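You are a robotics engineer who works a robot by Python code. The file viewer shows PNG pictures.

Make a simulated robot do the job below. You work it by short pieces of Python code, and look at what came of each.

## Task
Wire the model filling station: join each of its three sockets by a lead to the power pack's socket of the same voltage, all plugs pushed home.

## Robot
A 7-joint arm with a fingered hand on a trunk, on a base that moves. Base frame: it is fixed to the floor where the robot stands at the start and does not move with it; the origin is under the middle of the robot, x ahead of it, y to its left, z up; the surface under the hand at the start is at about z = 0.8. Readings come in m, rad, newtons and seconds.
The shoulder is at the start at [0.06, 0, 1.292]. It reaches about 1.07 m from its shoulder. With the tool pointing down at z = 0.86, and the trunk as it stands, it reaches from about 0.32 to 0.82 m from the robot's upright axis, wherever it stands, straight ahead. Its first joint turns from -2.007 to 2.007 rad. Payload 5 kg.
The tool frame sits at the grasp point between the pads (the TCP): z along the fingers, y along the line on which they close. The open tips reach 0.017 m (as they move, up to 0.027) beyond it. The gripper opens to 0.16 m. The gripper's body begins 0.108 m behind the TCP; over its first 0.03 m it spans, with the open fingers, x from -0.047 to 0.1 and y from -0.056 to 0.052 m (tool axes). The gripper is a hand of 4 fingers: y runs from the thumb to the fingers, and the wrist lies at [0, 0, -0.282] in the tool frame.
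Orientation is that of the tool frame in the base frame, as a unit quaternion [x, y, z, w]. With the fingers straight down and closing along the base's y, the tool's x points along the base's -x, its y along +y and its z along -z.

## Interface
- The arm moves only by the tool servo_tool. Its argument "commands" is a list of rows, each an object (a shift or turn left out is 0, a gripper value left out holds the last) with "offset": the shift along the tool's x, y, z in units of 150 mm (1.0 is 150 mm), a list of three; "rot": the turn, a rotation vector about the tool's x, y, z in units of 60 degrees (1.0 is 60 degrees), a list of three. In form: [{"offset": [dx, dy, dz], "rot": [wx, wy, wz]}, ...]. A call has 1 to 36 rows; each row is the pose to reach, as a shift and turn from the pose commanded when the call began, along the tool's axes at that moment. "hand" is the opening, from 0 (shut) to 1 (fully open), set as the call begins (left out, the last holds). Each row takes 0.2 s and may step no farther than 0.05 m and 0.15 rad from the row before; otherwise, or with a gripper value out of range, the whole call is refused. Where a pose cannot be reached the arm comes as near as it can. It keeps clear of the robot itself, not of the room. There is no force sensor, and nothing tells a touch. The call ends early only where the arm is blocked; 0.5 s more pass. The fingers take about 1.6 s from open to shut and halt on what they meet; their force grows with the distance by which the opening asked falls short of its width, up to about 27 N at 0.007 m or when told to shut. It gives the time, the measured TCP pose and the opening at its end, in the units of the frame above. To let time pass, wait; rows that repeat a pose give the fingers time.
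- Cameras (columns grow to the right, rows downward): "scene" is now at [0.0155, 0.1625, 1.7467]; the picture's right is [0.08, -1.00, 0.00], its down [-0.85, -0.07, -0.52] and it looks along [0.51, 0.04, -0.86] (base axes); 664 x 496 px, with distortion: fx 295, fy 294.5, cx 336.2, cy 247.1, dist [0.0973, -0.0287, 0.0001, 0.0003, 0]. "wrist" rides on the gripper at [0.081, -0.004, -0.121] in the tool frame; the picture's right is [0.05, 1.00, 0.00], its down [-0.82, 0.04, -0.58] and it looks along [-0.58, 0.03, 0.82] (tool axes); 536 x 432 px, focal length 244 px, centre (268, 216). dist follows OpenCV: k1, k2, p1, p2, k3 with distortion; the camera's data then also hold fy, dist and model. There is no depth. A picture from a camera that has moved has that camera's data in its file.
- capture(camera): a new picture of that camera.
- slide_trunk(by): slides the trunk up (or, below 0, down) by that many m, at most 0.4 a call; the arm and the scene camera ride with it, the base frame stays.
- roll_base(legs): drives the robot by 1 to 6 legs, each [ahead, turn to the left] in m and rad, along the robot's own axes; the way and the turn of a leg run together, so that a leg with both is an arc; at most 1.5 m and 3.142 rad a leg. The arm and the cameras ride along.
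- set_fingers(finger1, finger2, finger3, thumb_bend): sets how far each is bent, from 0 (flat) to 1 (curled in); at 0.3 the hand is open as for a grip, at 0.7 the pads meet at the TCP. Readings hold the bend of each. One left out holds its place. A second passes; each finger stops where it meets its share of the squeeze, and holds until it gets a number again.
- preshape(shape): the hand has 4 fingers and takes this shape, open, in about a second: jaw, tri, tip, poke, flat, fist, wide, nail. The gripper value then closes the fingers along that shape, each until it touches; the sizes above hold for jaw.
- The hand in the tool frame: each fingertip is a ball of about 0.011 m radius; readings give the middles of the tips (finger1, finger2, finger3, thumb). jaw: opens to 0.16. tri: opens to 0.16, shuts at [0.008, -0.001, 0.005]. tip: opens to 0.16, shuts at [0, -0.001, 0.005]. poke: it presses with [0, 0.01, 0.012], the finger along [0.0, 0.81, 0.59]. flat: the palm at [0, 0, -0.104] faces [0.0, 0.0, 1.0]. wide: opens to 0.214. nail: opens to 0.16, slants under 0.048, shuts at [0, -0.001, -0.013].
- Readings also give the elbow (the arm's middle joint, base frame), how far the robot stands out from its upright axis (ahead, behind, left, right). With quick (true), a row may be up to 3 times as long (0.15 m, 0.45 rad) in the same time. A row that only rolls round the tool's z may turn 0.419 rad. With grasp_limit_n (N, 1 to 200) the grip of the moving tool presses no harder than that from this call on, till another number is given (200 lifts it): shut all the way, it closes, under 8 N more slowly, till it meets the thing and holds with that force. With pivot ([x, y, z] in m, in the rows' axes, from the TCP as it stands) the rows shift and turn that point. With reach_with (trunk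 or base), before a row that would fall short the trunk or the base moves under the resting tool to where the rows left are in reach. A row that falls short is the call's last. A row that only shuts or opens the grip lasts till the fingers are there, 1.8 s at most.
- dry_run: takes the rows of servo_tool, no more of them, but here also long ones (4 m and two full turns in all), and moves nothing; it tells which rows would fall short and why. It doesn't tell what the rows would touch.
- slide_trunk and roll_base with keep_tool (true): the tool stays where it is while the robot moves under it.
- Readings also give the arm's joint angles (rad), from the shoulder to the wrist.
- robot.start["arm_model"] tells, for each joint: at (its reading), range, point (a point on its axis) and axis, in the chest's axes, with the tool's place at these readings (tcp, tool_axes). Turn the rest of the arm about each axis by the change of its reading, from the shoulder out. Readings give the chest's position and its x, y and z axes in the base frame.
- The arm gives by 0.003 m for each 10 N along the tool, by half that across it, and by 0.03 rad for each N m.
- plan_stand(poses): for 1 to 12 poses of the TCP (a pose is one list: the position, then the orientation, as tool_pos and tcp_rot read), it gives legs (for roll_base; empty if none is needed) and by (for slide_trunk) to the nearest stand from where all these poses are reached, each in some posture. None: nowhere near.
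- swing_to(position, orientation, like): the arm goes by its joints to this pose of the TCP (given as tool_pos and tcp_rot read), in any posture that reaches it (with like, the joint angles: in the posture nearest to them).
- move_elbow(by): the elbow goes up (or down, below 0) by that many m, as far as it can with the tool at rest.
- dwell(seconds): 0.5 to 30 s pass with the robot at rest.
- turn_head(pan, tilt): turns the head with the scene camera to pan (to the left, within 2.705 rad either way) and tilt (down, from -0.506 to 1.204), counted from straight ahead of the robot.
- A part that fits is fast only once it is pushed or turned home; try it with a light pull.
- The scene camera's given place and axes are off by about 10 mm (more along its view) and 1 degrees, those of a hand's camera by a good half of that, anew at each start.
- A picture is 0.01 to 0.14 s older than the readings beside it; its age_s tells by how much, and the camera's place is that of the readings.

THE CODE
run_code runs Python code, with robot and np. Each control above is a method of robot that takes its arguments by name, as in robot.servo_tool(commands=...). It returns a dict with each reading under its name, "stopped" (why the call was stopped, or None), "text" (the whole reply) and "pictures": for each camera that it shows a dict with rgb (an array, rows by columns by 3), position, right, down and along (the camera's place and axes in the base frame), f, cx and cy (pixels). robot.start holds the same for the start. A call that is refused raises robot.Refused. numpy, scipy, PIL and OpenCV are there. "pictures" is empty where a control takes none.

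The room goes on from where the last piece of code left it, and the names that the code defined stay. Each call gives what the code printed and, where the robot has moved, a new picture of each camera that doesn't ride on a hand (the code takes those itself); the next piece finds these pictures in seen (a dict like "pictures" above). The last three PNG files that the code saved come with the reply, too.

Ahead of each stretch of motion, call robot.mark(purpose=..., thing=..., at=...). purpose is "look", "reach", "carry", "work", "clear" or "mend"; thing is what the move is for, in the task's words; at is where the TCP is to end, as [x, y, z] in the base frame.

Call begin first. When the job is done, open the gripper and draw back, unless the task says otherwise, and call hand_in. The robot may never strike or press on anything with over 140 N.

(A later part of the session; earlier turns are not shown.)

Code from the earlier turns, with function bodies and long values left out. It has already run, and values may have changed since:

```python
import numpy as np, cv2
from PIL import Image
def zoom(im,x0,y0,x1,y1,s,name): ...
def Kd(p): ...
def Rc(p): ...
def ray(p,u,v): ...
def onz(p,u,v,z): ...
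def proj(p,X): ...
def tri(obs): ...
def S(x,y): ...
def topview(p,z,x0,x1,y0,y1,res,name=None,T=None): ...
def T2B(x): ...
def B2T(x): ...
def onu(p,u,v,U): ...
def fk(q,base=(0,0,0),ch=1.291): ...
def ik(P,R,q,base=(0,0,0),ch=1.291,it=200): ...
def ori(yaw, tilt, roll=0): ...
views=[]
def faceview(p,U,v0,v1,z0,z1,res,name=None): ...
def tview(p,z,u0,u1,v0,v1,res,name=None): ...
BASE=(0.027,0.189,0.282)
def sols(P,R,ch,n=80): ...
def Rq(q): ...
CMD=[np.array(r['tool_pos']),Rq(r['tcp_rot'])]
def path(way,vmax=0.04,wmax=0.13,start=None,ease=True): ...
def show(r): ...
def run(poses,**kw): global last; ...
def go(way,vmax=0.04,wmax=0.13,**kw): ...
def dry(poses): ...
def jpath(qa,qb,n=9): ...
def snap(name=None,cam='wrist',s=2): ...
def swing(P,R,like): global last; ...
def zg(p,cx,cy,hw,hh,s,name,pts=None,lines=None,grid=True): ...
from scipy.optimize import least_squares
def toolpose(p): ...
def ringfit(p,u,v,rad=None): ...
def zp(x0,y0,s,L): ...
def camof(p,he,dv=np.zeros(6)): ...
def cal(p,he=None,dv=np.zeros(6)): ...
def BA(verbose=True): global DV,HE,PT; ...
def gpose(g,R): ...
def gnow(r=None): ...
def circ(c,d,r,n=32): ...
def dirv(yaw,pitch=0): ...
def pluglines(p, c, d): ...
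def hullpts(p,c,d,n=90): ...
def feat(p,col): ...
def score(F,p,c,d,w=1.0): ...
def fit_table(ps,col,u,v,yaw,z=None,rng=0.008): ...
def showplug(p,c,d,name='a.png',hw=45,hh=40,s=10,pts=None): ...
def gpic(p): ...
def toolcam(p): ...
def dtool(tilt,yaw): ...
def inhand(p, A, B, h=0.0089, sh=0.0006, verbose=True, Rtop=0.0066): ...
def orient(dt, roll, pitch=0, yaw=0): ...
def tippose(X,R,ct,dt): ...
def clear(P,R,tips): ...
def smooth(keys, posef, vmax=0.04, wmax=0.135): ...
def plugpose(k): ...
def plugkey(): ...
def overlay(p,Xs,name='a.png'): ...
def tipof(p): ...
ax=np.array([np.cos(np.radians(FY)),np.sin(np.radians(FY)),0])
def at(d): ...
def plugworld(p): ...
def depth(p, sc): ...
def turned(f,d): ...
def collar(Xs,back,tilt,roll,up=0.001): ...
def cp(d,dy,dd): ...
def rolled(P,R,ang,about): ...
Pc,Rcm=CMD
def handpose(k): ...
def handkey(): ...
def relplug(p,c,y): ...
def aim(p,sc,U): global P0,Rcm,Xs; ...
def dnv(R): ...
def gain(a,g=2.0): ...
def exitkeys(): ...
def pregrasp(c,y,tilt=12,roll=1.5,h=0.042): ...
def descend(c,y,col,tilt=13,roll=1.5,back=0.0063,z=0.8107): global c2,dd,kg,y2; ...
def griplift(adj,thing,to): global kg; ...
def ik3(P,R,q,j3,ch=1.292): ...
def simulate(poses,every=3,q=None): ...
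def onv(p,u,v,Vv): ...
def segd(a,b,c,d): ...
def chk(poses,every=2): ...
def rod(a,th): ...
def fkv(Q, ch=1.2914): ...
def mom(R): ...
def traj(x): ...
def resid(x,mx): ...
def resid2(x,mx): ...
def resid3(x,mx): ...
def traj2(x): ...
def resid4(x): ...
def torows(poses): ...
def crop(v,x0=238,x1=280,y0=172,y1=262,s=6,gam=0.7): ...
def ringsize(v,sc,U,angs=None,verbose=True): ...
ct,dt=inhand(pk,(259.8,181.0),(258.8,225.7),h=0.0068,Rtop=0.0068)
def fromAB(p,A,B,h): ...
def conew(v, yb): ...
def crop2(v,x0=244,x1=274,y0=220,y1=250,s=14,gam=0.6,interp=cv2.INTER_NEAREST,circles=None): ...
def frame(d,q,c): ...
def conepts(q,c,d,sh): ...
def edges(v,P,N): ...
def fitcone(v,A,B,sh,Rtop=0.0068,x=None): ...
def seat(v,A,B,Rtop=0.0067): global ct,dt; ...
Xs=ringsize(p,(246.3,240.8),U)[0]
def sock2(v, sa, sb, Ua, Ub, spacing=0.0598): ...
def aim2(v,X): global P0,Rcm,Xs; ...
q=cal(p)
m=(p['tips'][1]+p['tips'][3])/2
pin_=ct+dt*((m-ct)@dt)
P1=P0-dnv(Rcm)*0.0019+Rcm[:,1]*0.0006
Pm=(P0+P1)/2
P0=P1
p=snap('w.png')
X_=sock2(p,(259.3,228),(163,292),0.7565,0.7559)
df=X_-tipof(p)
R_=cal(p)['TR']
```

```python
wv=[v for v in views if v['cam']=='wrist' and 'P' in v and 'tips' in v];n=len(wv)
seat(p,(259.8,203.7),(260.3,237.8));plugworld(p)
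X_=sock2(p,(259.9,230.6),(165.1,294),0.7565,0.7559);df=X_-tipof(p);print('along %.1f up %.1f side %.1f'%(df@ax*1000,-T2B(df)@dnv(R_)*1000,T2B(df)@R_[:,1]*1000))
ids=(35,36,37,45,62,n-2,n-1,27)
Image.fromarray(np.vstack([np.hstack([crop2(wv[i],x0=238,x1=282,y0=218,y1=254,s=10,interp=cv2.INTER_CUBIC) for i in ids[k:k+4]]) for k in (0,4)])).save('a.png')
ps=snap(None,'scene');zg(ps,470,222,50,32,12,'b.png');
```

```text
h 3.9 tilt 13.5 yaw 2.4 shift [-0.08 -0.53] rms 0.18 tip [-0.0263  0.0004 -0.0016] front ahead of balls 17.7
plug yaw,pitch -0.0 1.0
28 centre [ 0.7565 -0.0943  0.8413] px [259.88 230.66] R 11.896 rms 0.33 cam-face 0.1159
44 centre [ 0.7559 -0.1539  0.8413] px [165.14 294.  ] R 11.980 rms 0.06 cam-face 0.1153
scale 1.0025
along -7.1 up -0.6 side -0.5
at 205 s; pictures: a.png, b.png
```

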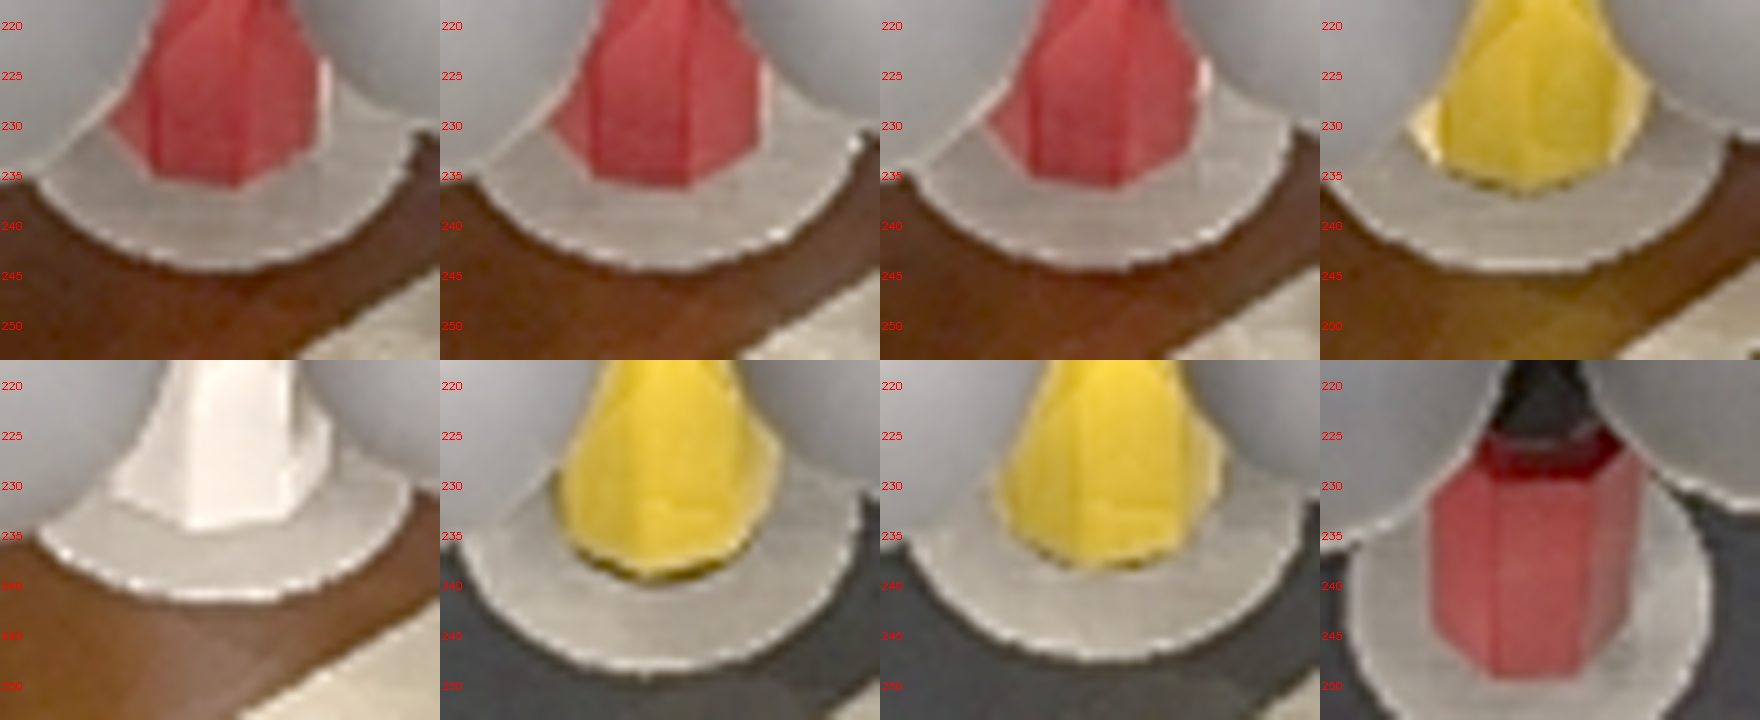

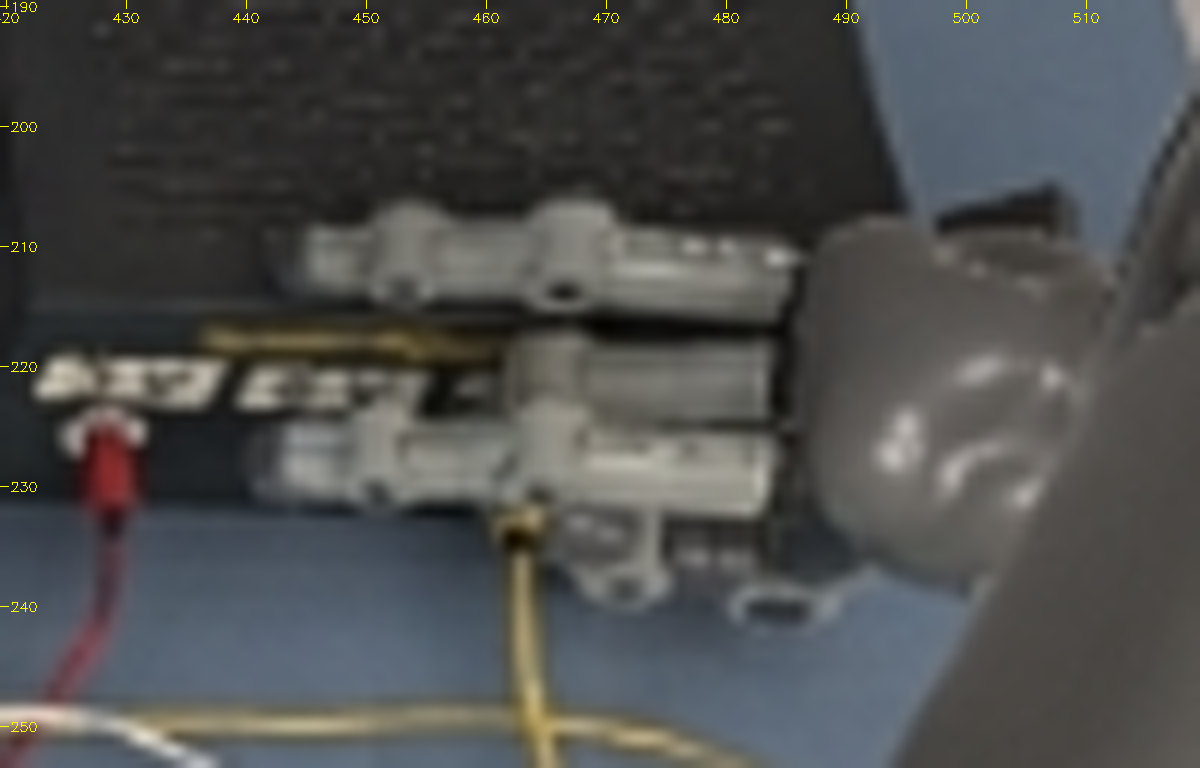

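```python
q=toolcam(p);qc=cal(p)
Ct=qc['TR'].T@(T2B(X_)-qc['TP']);nt=qc['TR'].T@T2B(ax)
a=np.linspace(0,2*np.pi,90);L_=[]
for name,cx_,cy_,rx,ylow,x0 in (('thumb DIP',175.2,195.3,29.5,256,[-0.047,-0.015,0.016,0.015]),('finger DIP',340.7,202.3,22.3,249.5,[0.04,-0.012,0.013,0.012])):
    def disc(x,sg): return np.c_[np.full(90,sg*x[2]),x[0]+x[3]*np.cos(a),x[1]+x[3]*np.sin(a)]
    def f(x):
        T_=proj(q,disc(x,1));B_=proj(q,disc(x,-1));c_=proj(q,np.array([x[2],x[0],x[1]]))[0]
        return [c_[0]-cx_,c_[1]-cy_,np.ptp(T_[:,0])/2-rx,B_[:,1].max()-ylow]
    s=least_squares(f,x0,x_scale=1e-3);print(name,s.x.round(4),'gap to face mm %.1f'%(((Ct-disc(s.x,-1))@nt).min()*1000));L_+=[proj(q,disc(s.x,1)),proj(q,disc(s.x,-1))]
zg(p,260,235,130,60,5,'a.png',lines=L_);
```

```text
thumb DIP [-0.0396 -0.0192  0.0129  0.0127] gap to face mm 7.9
finger DIP [ 0.0382 -0.0157  0.0106  0.0106] gap to face mm 8.1
at 205 s; pictures: a.png
```

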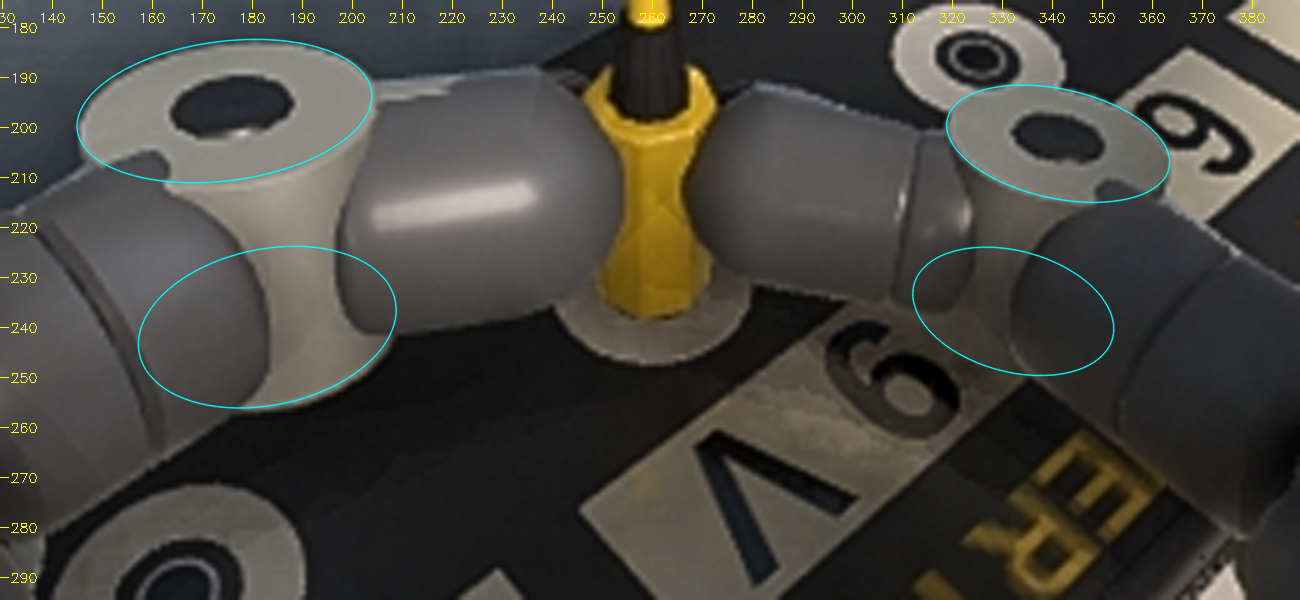

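```python
p_prev=p
r=run([at(d) for d in (0.021,0.0228)])
p=snap('w.png')
Image.fromarray(np.hstack([crop2(v,x0=238,x1=282,y0=180,y1=254,s=11,interp=cv2.INTER_CUBIC) for v in (p_prev,p)])).save('a.png')
X_=sock2(p,(259.9,230),(165.1,293.5),0.7565,0.7559)
```

```text
stopped None | T [ 0.7427 -0.088   0.8375] | err mm [-11.3  -0.5   1.1] rot [ 0.01  -0.003  0.011] | w 0.0042 
 q [0.527, 1.485, -0.311, 0.906, -1.588, -1.553, 0.922] ch 1.2921 tips [[0.0299, 0.0947, 0.0047], [0.0, 0.0127, -0.0106], [-0.0301, 0.1064, -0.0015], [0.0003, -0.0162, -0.0155]] [0.27, 0.74, 0.18, 0.87]
17 centre [ 0.7565 -0.0947  0.8424] px [260.24 228.85] R 10.851 rms 0.48 cam-face 0.1133
33 centre [ 0.7559 -0.1539  0.841 ] px [163.29 290.51] R 12.074 rms 0.07 cam-face 0.1127
scale 1.0105
at 206 s; pictures: scene, w.png, a.png
```

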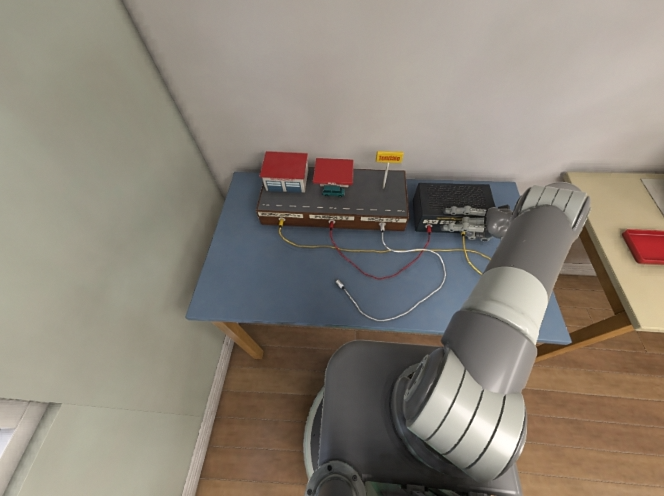

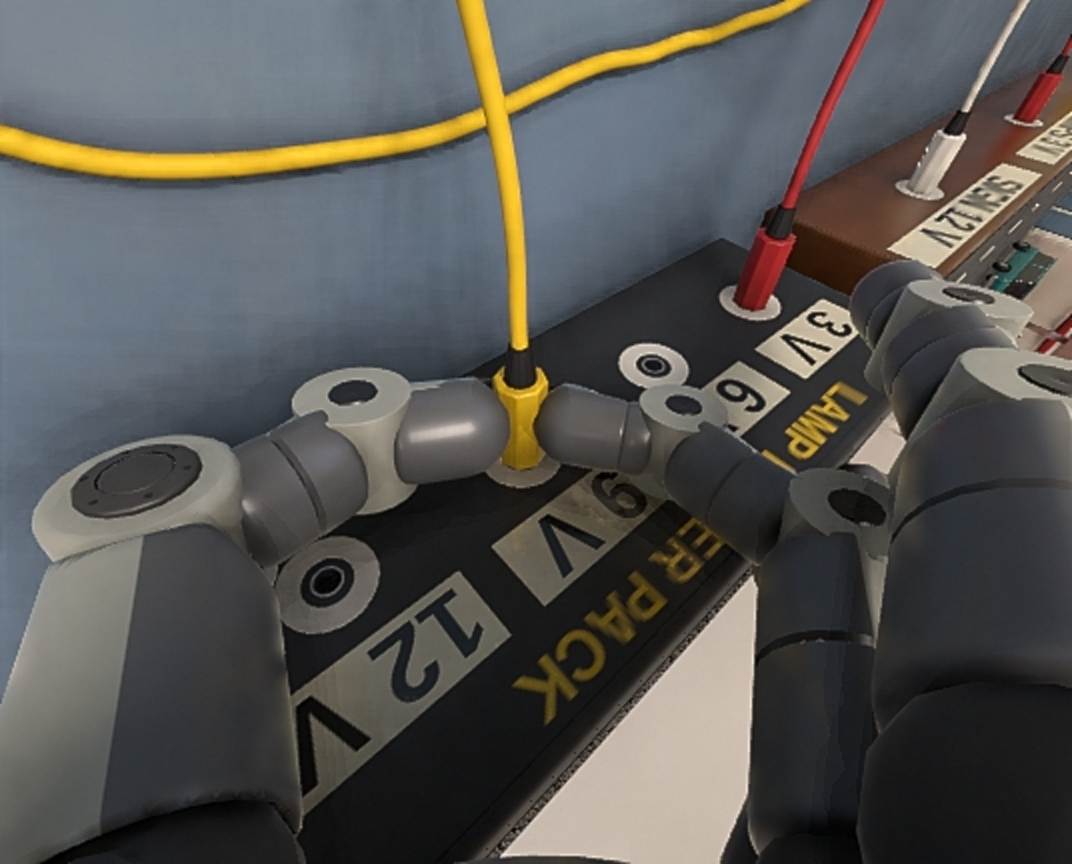

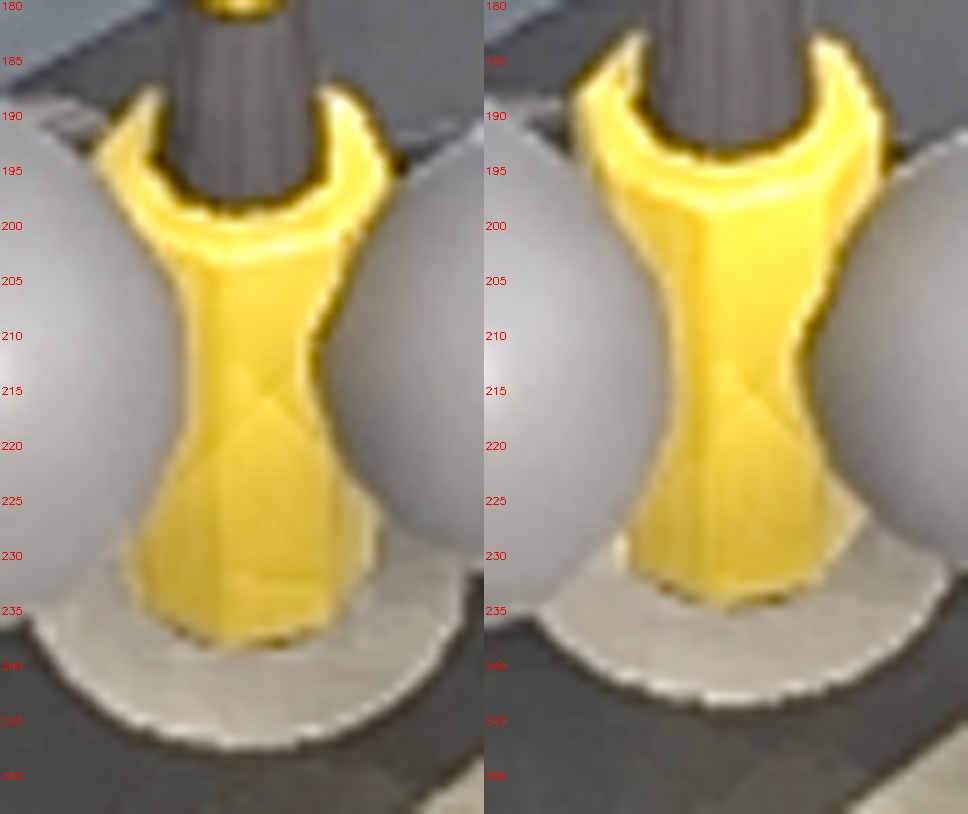

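```python
p_prev=p
r=run([at(d) for d in (0.017,0.012,0.008,0.0062)])
p=snap('w.png')
Image.fromarray(np.hstack([crop2(v,x0=238,x1=282,y0=180,y1=254,s=11,interp=cv2.INTER_CUBIC) for v in (p_prev,p)])).save('a.png')
```

```text
stopped None | T [ 0.7414 -0.0878  0.8377] | err mm [ 4.  -0.4  1.3] rot [ 0.007 -0.006  0.003] | w 0.0035 
 q [0.524, 1.461, -0.314, 0.955, -1.578, -1.534, 0.887] ch 1.2907 tips [[0.0299, 0.0947, 0.0047], [0.0, 0.0127, -0.0106], [-0.0293, 0.1046, -0.0009], [-0.0005, -0.0171, -0.014]] [0.27, 0.74, 0.19, 0.59]
at 207 s; pictures: scene, w.png, a.png
```

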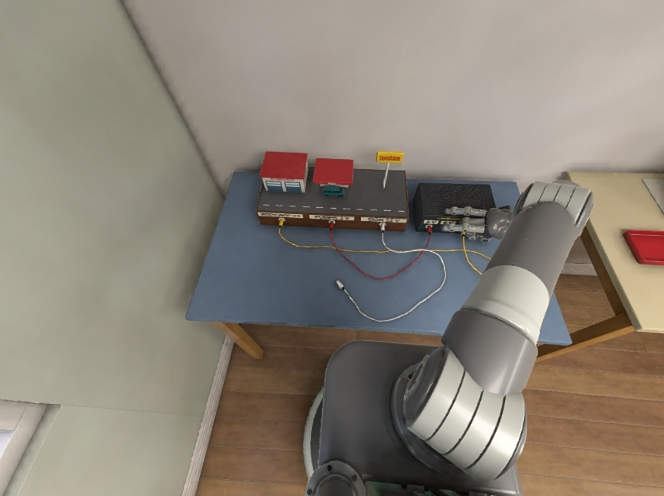

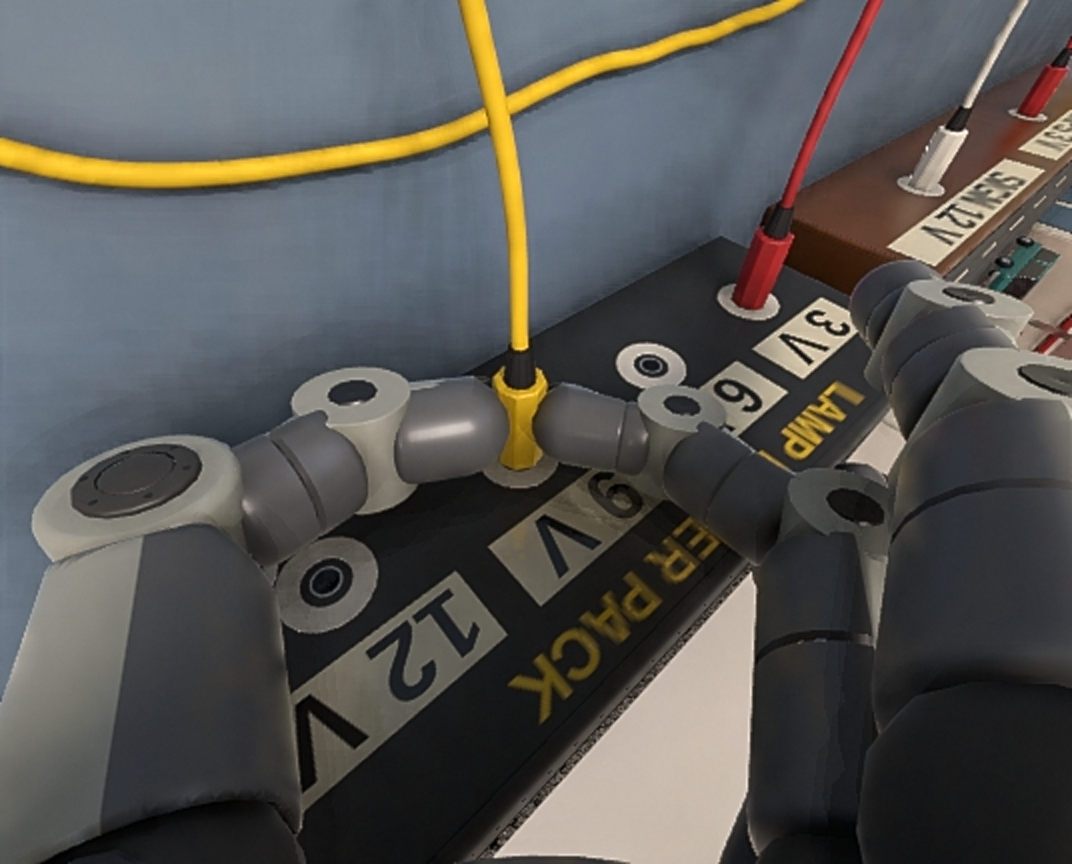

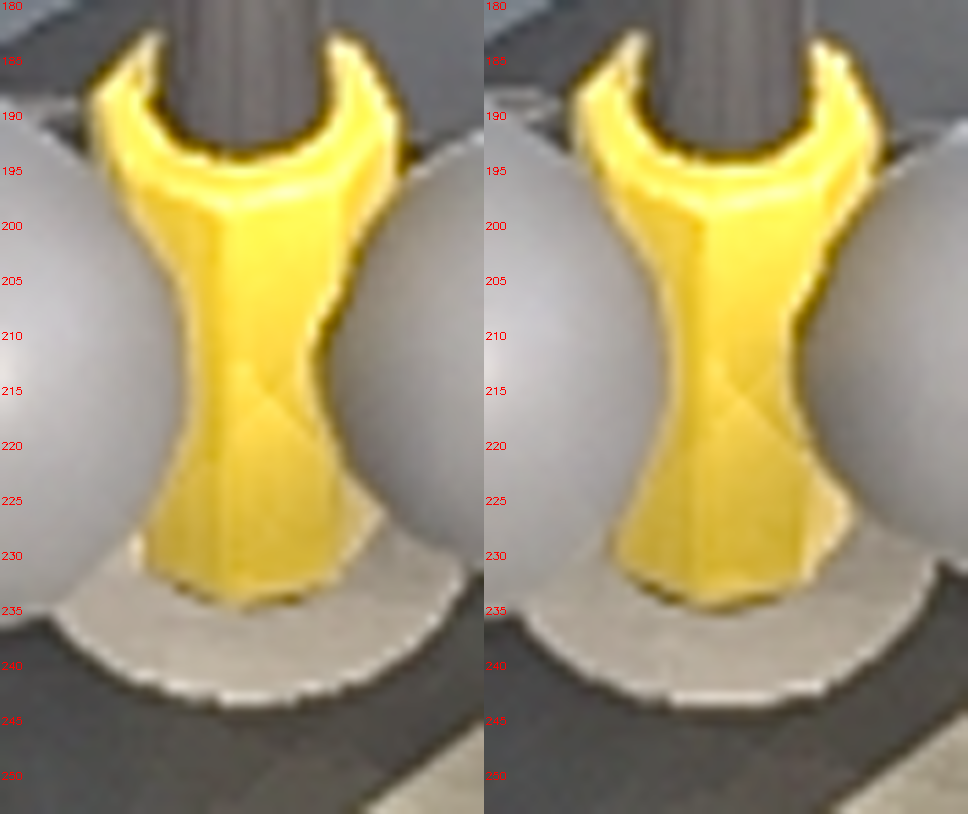

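```python
ps=snap(None,'scene');tview(cal(ps),0.804,0.44,0.60,0.26,0.42,0.0003,'a.png')
cW,yW,sc=fit_table([ps],'white',0.515,0.340,35,rng=0.008);print(cW,yW,sc)
kp=pregrasp(cW,yW);ek=exitkeys();print(ek)
keys=ek+[[0.625,-0.02,0.925,12,13,20],[0.545,0.18,0.915,27,12,6],[0.508,0.31,0.872,yW-1,12,1.5],kp]
psR=smooth(keys,handpose);print(len(psR));q1=simulate(psR,3);dry(psR+[handpose(np.r_[kp[:2],0.81,kp[3],13,1.5])])
```

```text
[0.5154 0.3392 0.8037] 36.50878662391537 78.6622314453125
[array([ 0.7342, -0.0963,  0.845 , -2.9008, 12.722 , 40.9771]), array([ 0.7261, -0.1041,  0.8541, -2.9008, 12.722 , 40.9771]), array([ 0.6939, -0.1189,  0.8814, -0.9008, 12.722 , 37.9771])]
16
0 [ 0.53  1.41 -0.33  1.03 -1.58 -1.54  0.86] [ 0.725 -0.098  0.85 ] f3 [ 0.755 -0.021  0.942] el [ 0.47 -0.04  1.32] 
3 [ 0.28  1.08 -0.5   1.59 -1.65 -1.29  0.43] [ 0.65  -0.06   0.906] f3 [0.665 0.041 0.976] el [0.48 0.05 1.44] 
6 [-0.03  0.89 -0.55  2.02 -1.61 -0.93  0.03] [0.599 0.044 0.912] f3 [0.591 0.158 0.96 ] el [0.46 0.15 1.51] 
9 [-0.28  0.78 -0.48  2.27 -1.43 -0.64 -0.27] [0.557 0.152 0.905] f3 [0.532 0.27  0.939] el [0.43 0.23 1.54] 
12 [-0.54  0.79 -0.38  2.38 -1.01 -0.48 -0.61] [0.519 0.261 0.884] f3 [0.478 0.376 0.908] el [0.41 0.31 1.54] 
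15 [-0.72  0.94 -0.33  2.29 -0.75 -0.47 -0.69] [0.511 0.338 0.833] f3 [0.461 0.45  0.854] el [0.4  0.38 1.49] 
every row is in reach
fingertips at the last pose, as now bent (base frame): [[0.295, 0.508, 0.789], [0.378, 0.479, 0.809], [0.321, 0.56, 0.808], [0.401, 0.461, 0.811]]
at 207 s; pictures: scene, a.png
```

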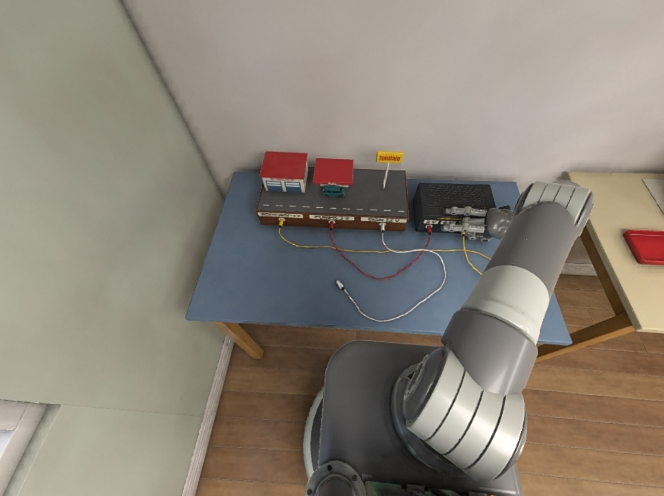

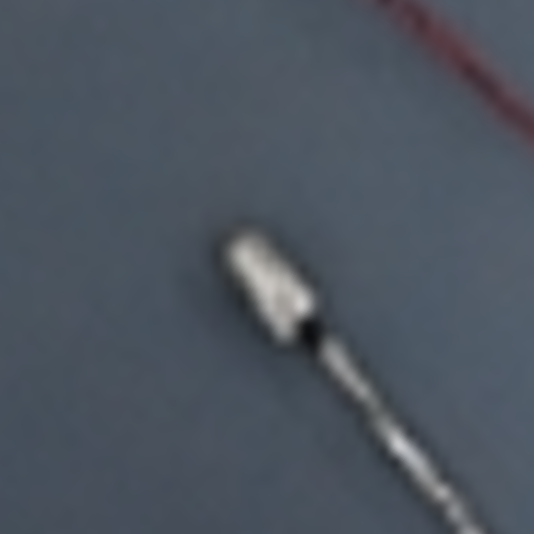

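```python
robot.mark(purpose='clear',thing='yellow plug in the 9 V socket',at=psR[3][0].tolist())
r=run([tuple(CMD)]+psR[:4],hand=0.024/0.16)
p9=snap('b.png')
robot.mark(purpose='reach',thing="white lead's free plug",at=psR[-1][0].tolist())
r=run(psR[4:])
p=snap('w.png');c,y,sc=fit_table([p],'white',cW[0],cW[1],yW,rng=0.012);print(c,y,sc,gnow());showplug(p,T2B(c),dirv(y),'a.png',50,45,8);
```

```text
stopped None | T [ 0.649  -0.0604  0.9055] | err mm [-1.4 -0.1 -0.1] rot [0.003 0.    0.   ] | w 0.0246 
 q [0.284, 1.084, -0.499, 1.593, -1.649, -1.286, 0.424] ch 1.2933 tips [[0.0303, 0.1236, -0.0157], [0.0005, 0.0229, -0.0107], [-0.0301, 0.1249, -0.015], [0.0001, -0.0257, -0.0145]] [0.02, 0.69, 0.01, 0.54]
stopped None | T [0.5101 0.3385 0.8332] | err mm [-0.8  0.6 -0. ] rot [ 0.     0.001 -0.003] | w 0.0246 
 q [-0.742, 0.946, -0.346, 2.285, -0.768, -0.483, -0.653] ch 1.2934 tips [[0.0307, 0.1251, -0.0155], [0.0005, 0.0229, -0.0107], [-0.0301, 0.1249, -0.015], [0.0001, -0.0257, -0.0145]] [0.02, 0.69, 0.01, 0.54]
[0.5233 0.3453 0.8037] 40.24286787759975 65.56221008300781 [0.5089 0.3356 0.8457]
at 212 s; pictures: scene, b.png, w.png, a.png
```

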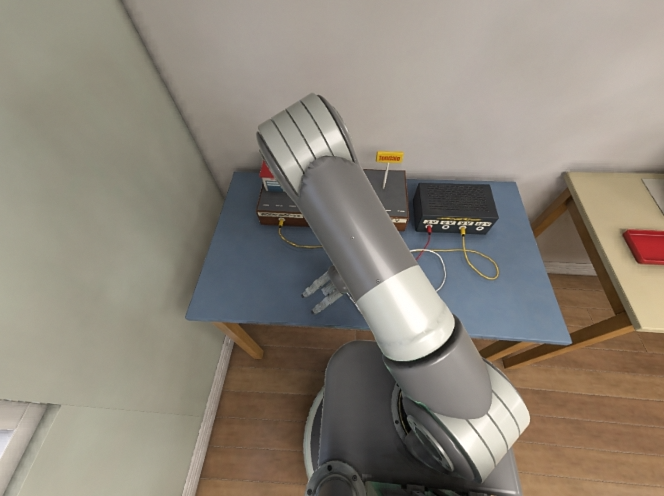

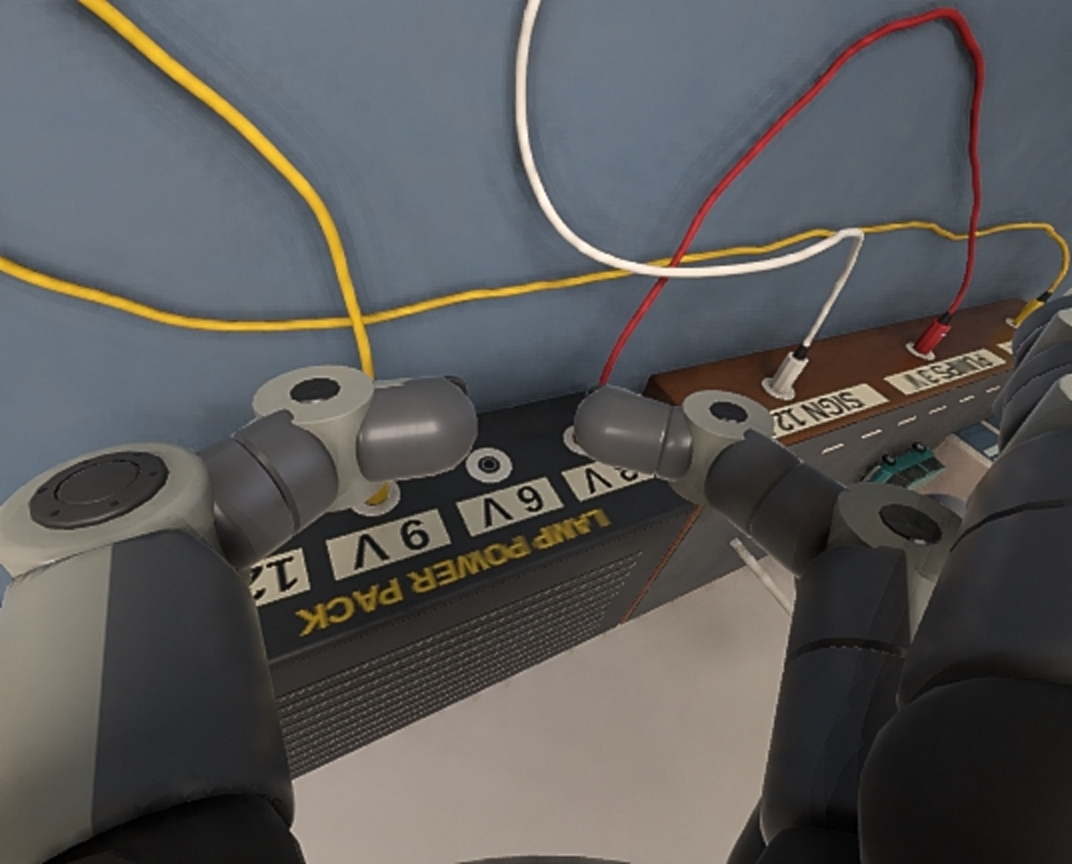

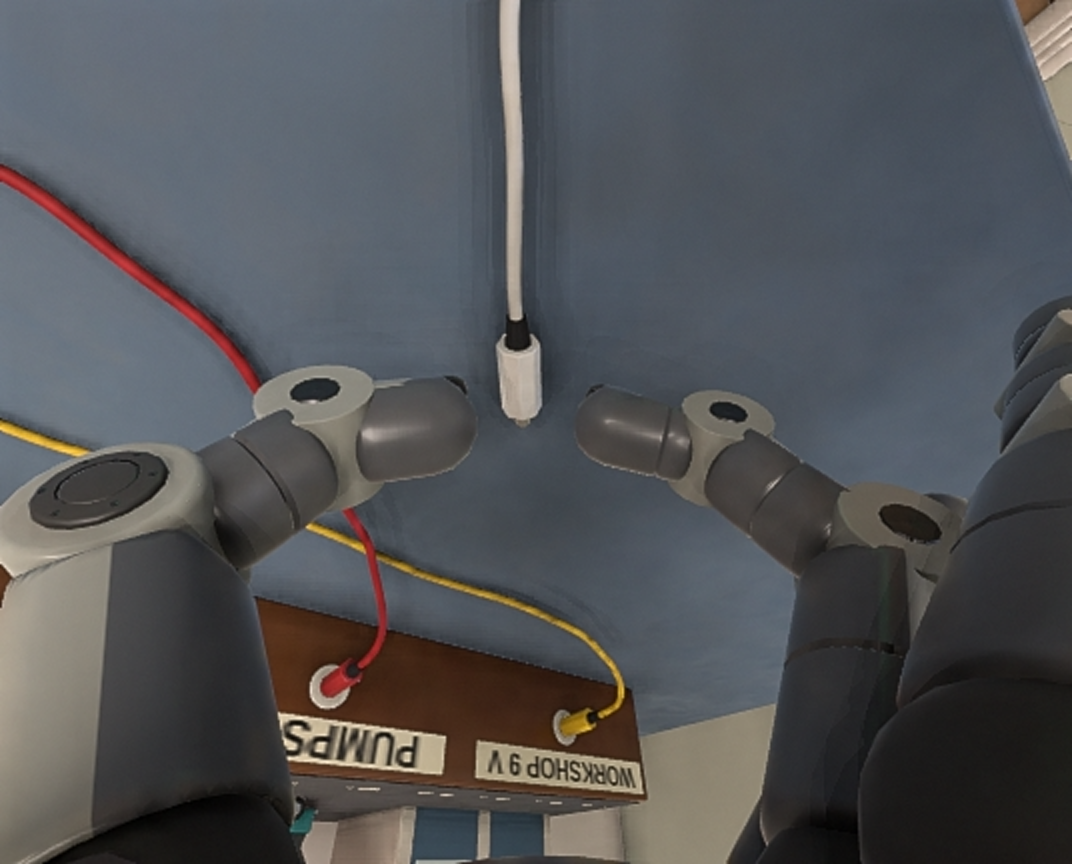

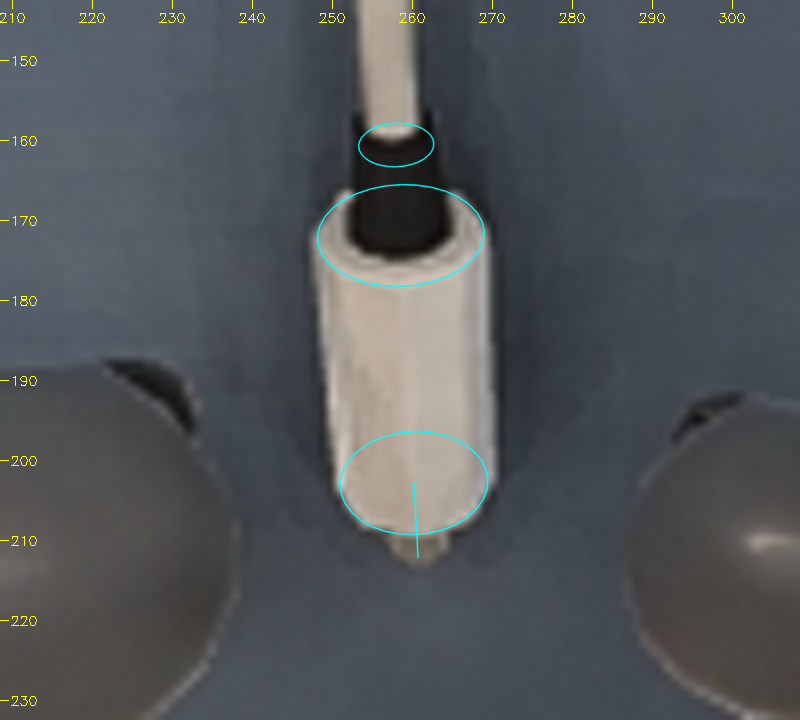

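```python
p=descend(c,y,'white',tilt=13,roll=1.5,back=0.0065,z=0.8107)
```

```text
stopped None | T [0.5209 0.3439 0.8001] | err mm [ 1.4 -0.3  1.8] rot [ 0.002  0.003 -0.004] | w 0.0249 
 q [-0.745, 1.054, -0.351, 2.215, -0.702, -0.564, -0.71] ch 1.2934 tips [[0.0307, 0.1251, -0.0155], [0.0004, 0.023, -0.0122], [-0.0301, 0.1249, -0.015], [-0.0004, -0.0243, -0.015]] [0.02, 0.69, 0.01, 0.54]
[[0.9602, 0.2793, 0.0001], [-0.2793, 0.9602, -0.0001], [-0.0001, 0.0001, 1.0]]
[0.5259 0.3462 0.8037] 42.017162297872716 45.133296966552734 [0.5197 0.3407 0.8125]
front ahead of balls 23.2 to the finger side 0.3 h 8.3
at 214 s; pictures: scene, w.png, a.png
```

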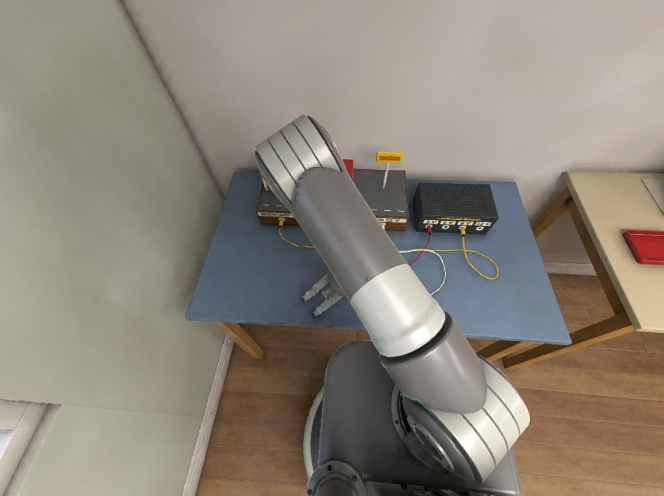

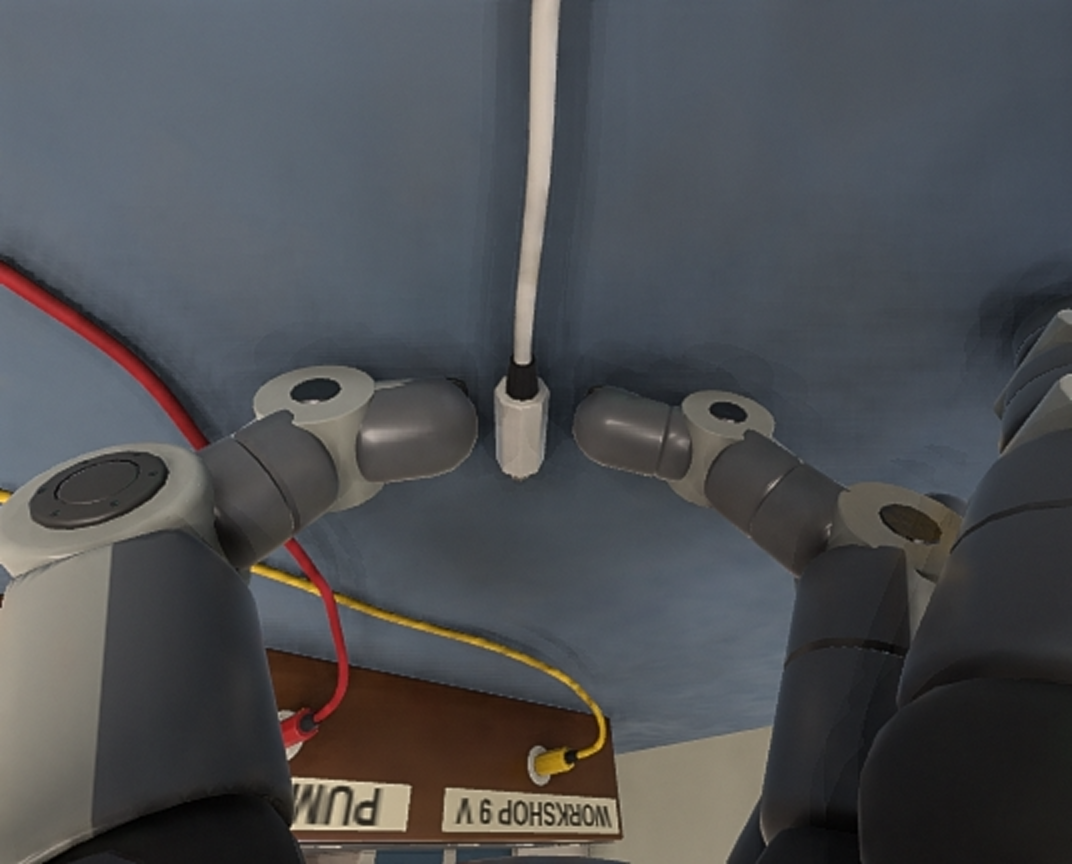

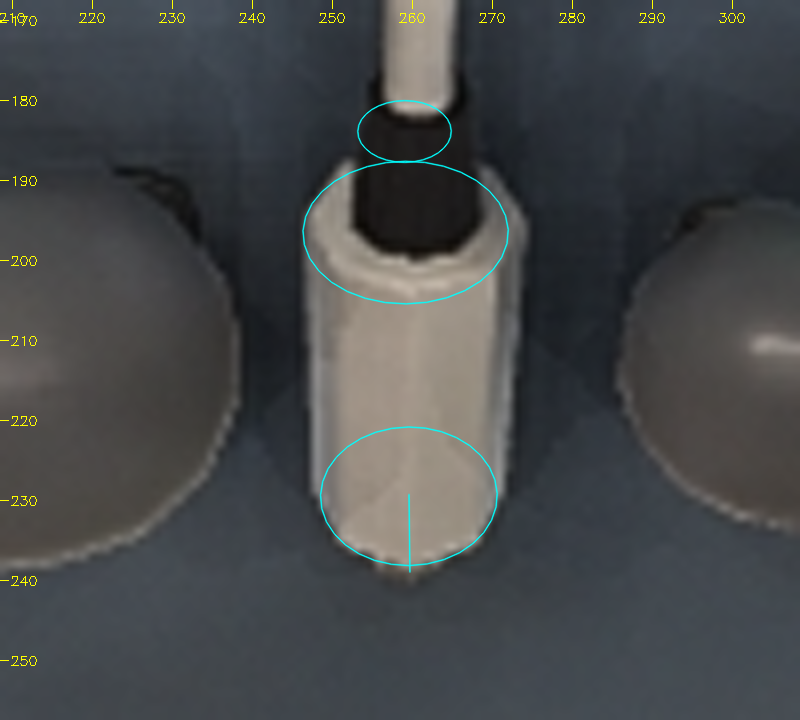

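```python
S12=np.array([0.7559,-0.154,0.8413])
p=griplift(0.0005,"white lead's plug to the power pack's 12 V socket",S12-[0.03,0,0])
k0=handkey()
keys=[k0,[0.53,0.315,0.89,30,14,3],[0.55,0.18,0.935,8,16,9],[0.565,0.0,0.94,-10,16,18],[0.61,-0.125,0.91,-10,14,30],[0.703,-0.160,0.865,-0.6,11,42]]
psW=smooth(keys,handpose,vmax=0.036,wmax=0.12);print(len(psW));q1=simulate(psW,4)
Rf=ori(-0.6,10,44);dry(psW+[handpose([0.742,-0.160,0.848,-0.6,8,44])])
```

```text
stopped None | T [0.5195 0.3455 0.7983] | err mm [-0.3  1.   0.6] rot [0.007 0.007 0.004] | w 0.0085 
 q [-0.737, 1.054, -0.346, 2.211, -0.721, -0.562, -0.707] ch 1.2934 tips [[0.0307, 0.1217, -0.0121], [-0.0002, 0.0114, -0.0123], [-0.0301, 0.1132, -0.0048], [0.0006, -0.019, -0.0152]] [0.04, 0.74, 0.12, 0.57]
stopped None | T [0.5225 0.344  0.8249] | err mm [ 2.7 -0.5 -0.8] rot [ 0.    -0.     0.004] | w 0.0066 
 q [-0.737, 0.977, -0.351, 2.251, -0.768, -0.522, -0.698] ch 1.2933 tips [[0.0299, 0.1012, 0.0007], [-0.0002, 0.0114, -0.0123], [-0.0301, 0.0998, 0.0021], [-0.0007, -0.0189, -0.0137]] [0.22, 0.74, 0.22, 0.58]
19
0 [-0.72  0.92 -0.35  2.28 -0.79 -0.49 -0.66] [0.524 0.339 0.844] f3 [0.472 0.45  0.866] el [0.4  0.37 1.49] 
4 [-0.39  0.7  -0.36  2.4  -0.98 -0.49 -0.43] [0.547 0.23  0.916] f3 [0.544 0.35  0.95 ] el [0.41 0.26 1.56] 
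8 [-0.03  0.72 -0.41  2.34 -1.2  -0.64 -0.18] [0.561 0.091 0.927] f3 [0.594 0.202 0.974] el [0.42 0.16 1.56] 
12 [ 0.3   0.86 -0.46  2.04 -1.49 -0.95  0.16] [ 0.58  -0.047  0.923] f3 [0.624 0.051 0.986] el [0.44 0.06 1.52] 
16 [ 0.59  1.26 -0.34  1.27 -1.66 -1.44  0.7 ] [ 0.66  -0.143  0.877] f3 [ 0.696 -0.061  0.964] el [ 0.45 -0.06  1.37] 
18 [ 0.67  1.51 -0.25  0.76 -1.7  -1.71  1.02] [ 0.706 -0.151  0.857] f3 [ 0.734 -0.073  0.95 ] el [ 0.44 -0.08  1.28] 
would fall short: row 20 (row 20: the arm is stretched; short by 0.016 m and 0.017 rad; the last pose is in reach with the trunk moved by -0.1 m; with reach_with the robot looks for a place from which the rows are in reach)
fingertips at the last pose, as now bent (base frame): [[0.705, 0.141, 0.906], [0.753, 0.076, 0.857], [0.764, 0.152, 0.911], [0.76, 0.054, 0.837]]
at 217 s; pictures: scene, w.png, a.png
```

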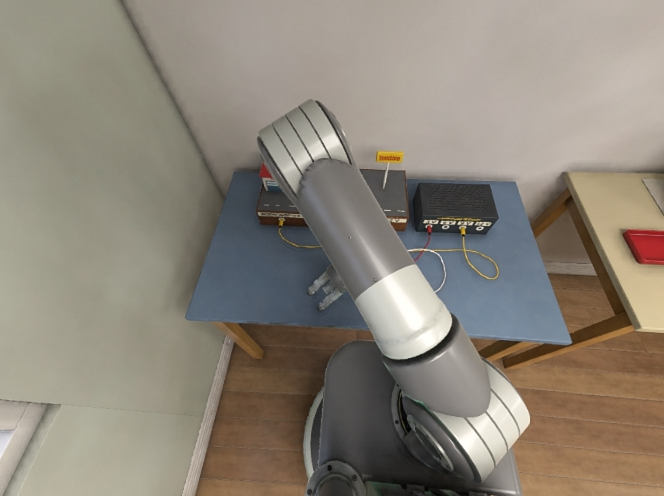

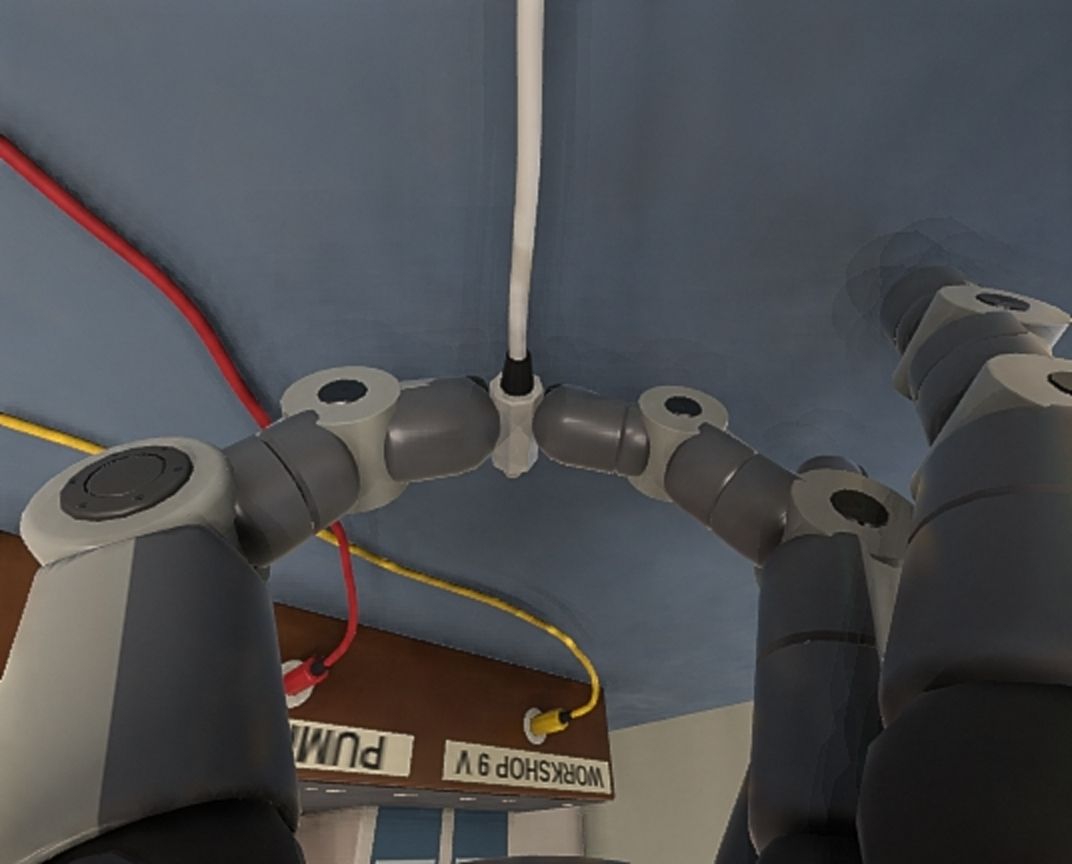

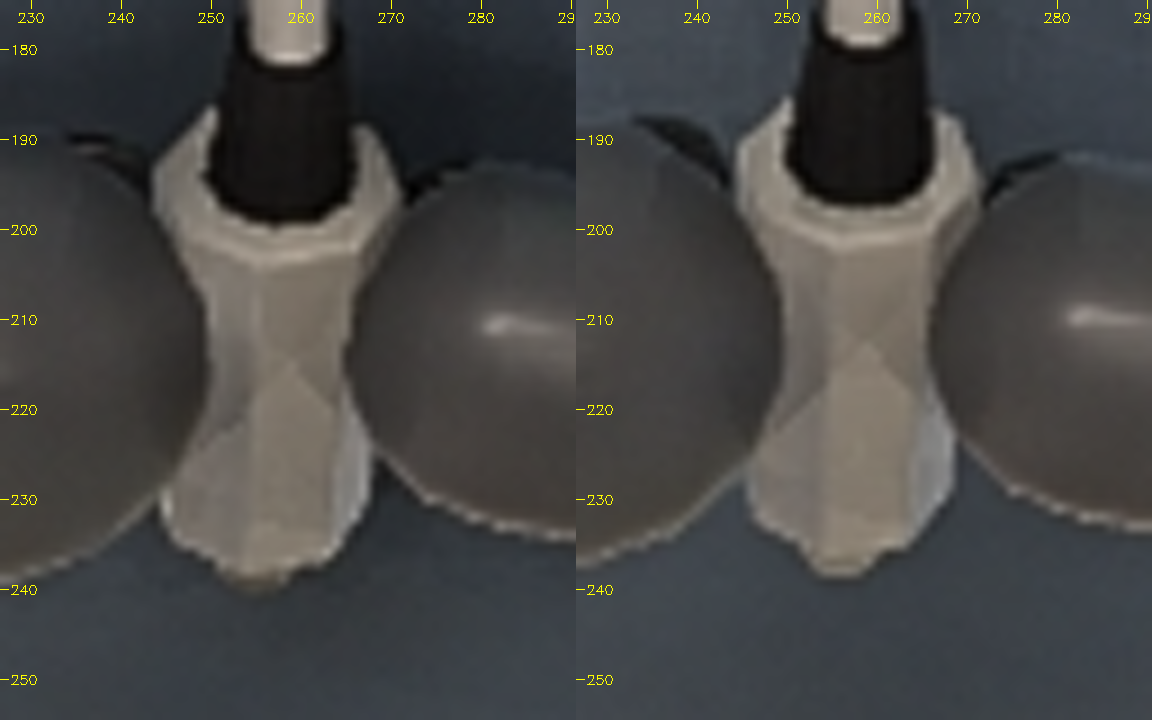

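```python
qa=q1.copy()
for dz in (0,-0.1,-0.15,-0.2,-0.25):
    for tilt,roll in ((8,44),(10,41),(6,41),(12,38)):
        P,R=handpose([0.750,-0.160,0.848,-0.6,tilt,roll]);q_=qa.copy()
        for t in np.linspace(0,1,6):
            Pa,Ra=psW[-1];q_,e=ik(Pa*(1-t)+P*t,R,q_,BASE,1.293+dz*min(1,2*t))
        print(dz,tilt,roll,q_.round(2),'e %.4f'%e,'elbow',B2T(fk(q_,BASE,1.293+dz)[3][3]).round(2))
```

```text
0 8 44 [ 0.76  1.77  0.24  0.24 -2.15 -1.87  1.38] e 0.0203 elbow [ 0.41 -0.08  1.18]
0 10 41 [ 0.71  1.75 -0.02  0.26 -1.91 -1.83  1.32] e 0.0067 elbow [ 0.42 -0.08  1.18]
0 6 41 [ 0.73  1.74  0.17  0.29 -2.15 -1.83  1.36] e 0.0185 elbow [ 0.42 -0.08  1.19]
0 12 38 [ 0.64  1.64 -0.26  0.5  -1.71 -1.69  1.14] e 0.0000 elbow [ 0.44 -0.07  1.23]
-0.1 8 44 [ 0.7   1.6  -0.13  0.33 -1.67 -2.05  1.48] e 0.0000 elbow [ 0.43 -0.08  1.14]
-0.1 10 41 [ 0.65  1.45 -0.22  0.62 -1.7  -1.84  1.25] e 0.0000 elbow [ 0.44 -0.08  1.2 ]
-0.1 6 41 [ 0.67  1.57 -0.17  0.37 -1.7  -2.02  1.45] e 0.0000 elbow [ 0.44 -0.08  1.15]
-0.1 12 38 [ 0.61  1.37 -0.27  0.79 -1.71 -1.71  1.11] e 0.0000 elbow [ 0.45 -0.06  1.23]
-0.15 8 44 [ 0.68  1.45 -0.14  0.52 -1.68 -2.03  1.43] e 0.0000 elbow [ 0.44 -0.08  1.15]
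-0.15 10 41 [ 0.64  1.35 -0.21  0.71 -1.7  -1.87  1.27] e 0.0000 elbow [ 0.44 -0.07  1.19]
-0.15 6 41 [ 0.65  1.43 -0.18  0.53 -1.7  -2.01  1.43] e 0.0000 elbow [ 0.44 -0.08  1.16]
-0.15 12 38 [ 0.6   1.27 -0.26  0.85 -1.72 -1.75  1.15] e 0.0000 elbow [ 0.45 -0.06  1.22]
-0.2 8 44 [ 0.68  1.34 -0.13  0.59 -1.67 -2.06  1.47] e 0.0000 elbow [ 0.43 -0.08  1.14]
-0.2 10 41 [ 0.64  1.26 -0.2   0.75 -1.7  -1.92  1.32] e 0.0000 elbow [ 0.44 -0.07  1.18]
-0.2 6 41 [ 0.65  1.33 -0.17  0.59 -1.7  -2.05  1.47] e 0.0000 elbow [ 0.44 -0.07  1.15]
-0.2 12 38 [ 0.6   1.19 -0.26  0.88 -1.72 -1.8   1.2 ] e 0.0000 elbow [ 0.44 -0.05  1.2 ]
-0.25 8 44 [ 0.68  1.27 -0.11  0.61 -1.66 -2.12  1.54] e 0.0000 elbow [ 0.43 -0.08  1.12]
-0.25 10 41 [ 0.64  1.18 -0.19  0.77 -1.69 -1.98  1.39] e 0.0000 elbow [ 0.43 -0.06  1.15]
-0.25 6 41 [ 0.66  1.26 -0.14  0.6  -1.68 -2.12  1.54] e 0.0000 elbow [ 0.43 -0.07  1.12]
-0.25 12 38 [ 0.61  1.12 -0.24  0.89 -1.71 -1.86  1.28] e 0.0000 elbow [ 0.43 -0.05  1.18]
at 217 s; pictures: none, as the robot has not moved
```

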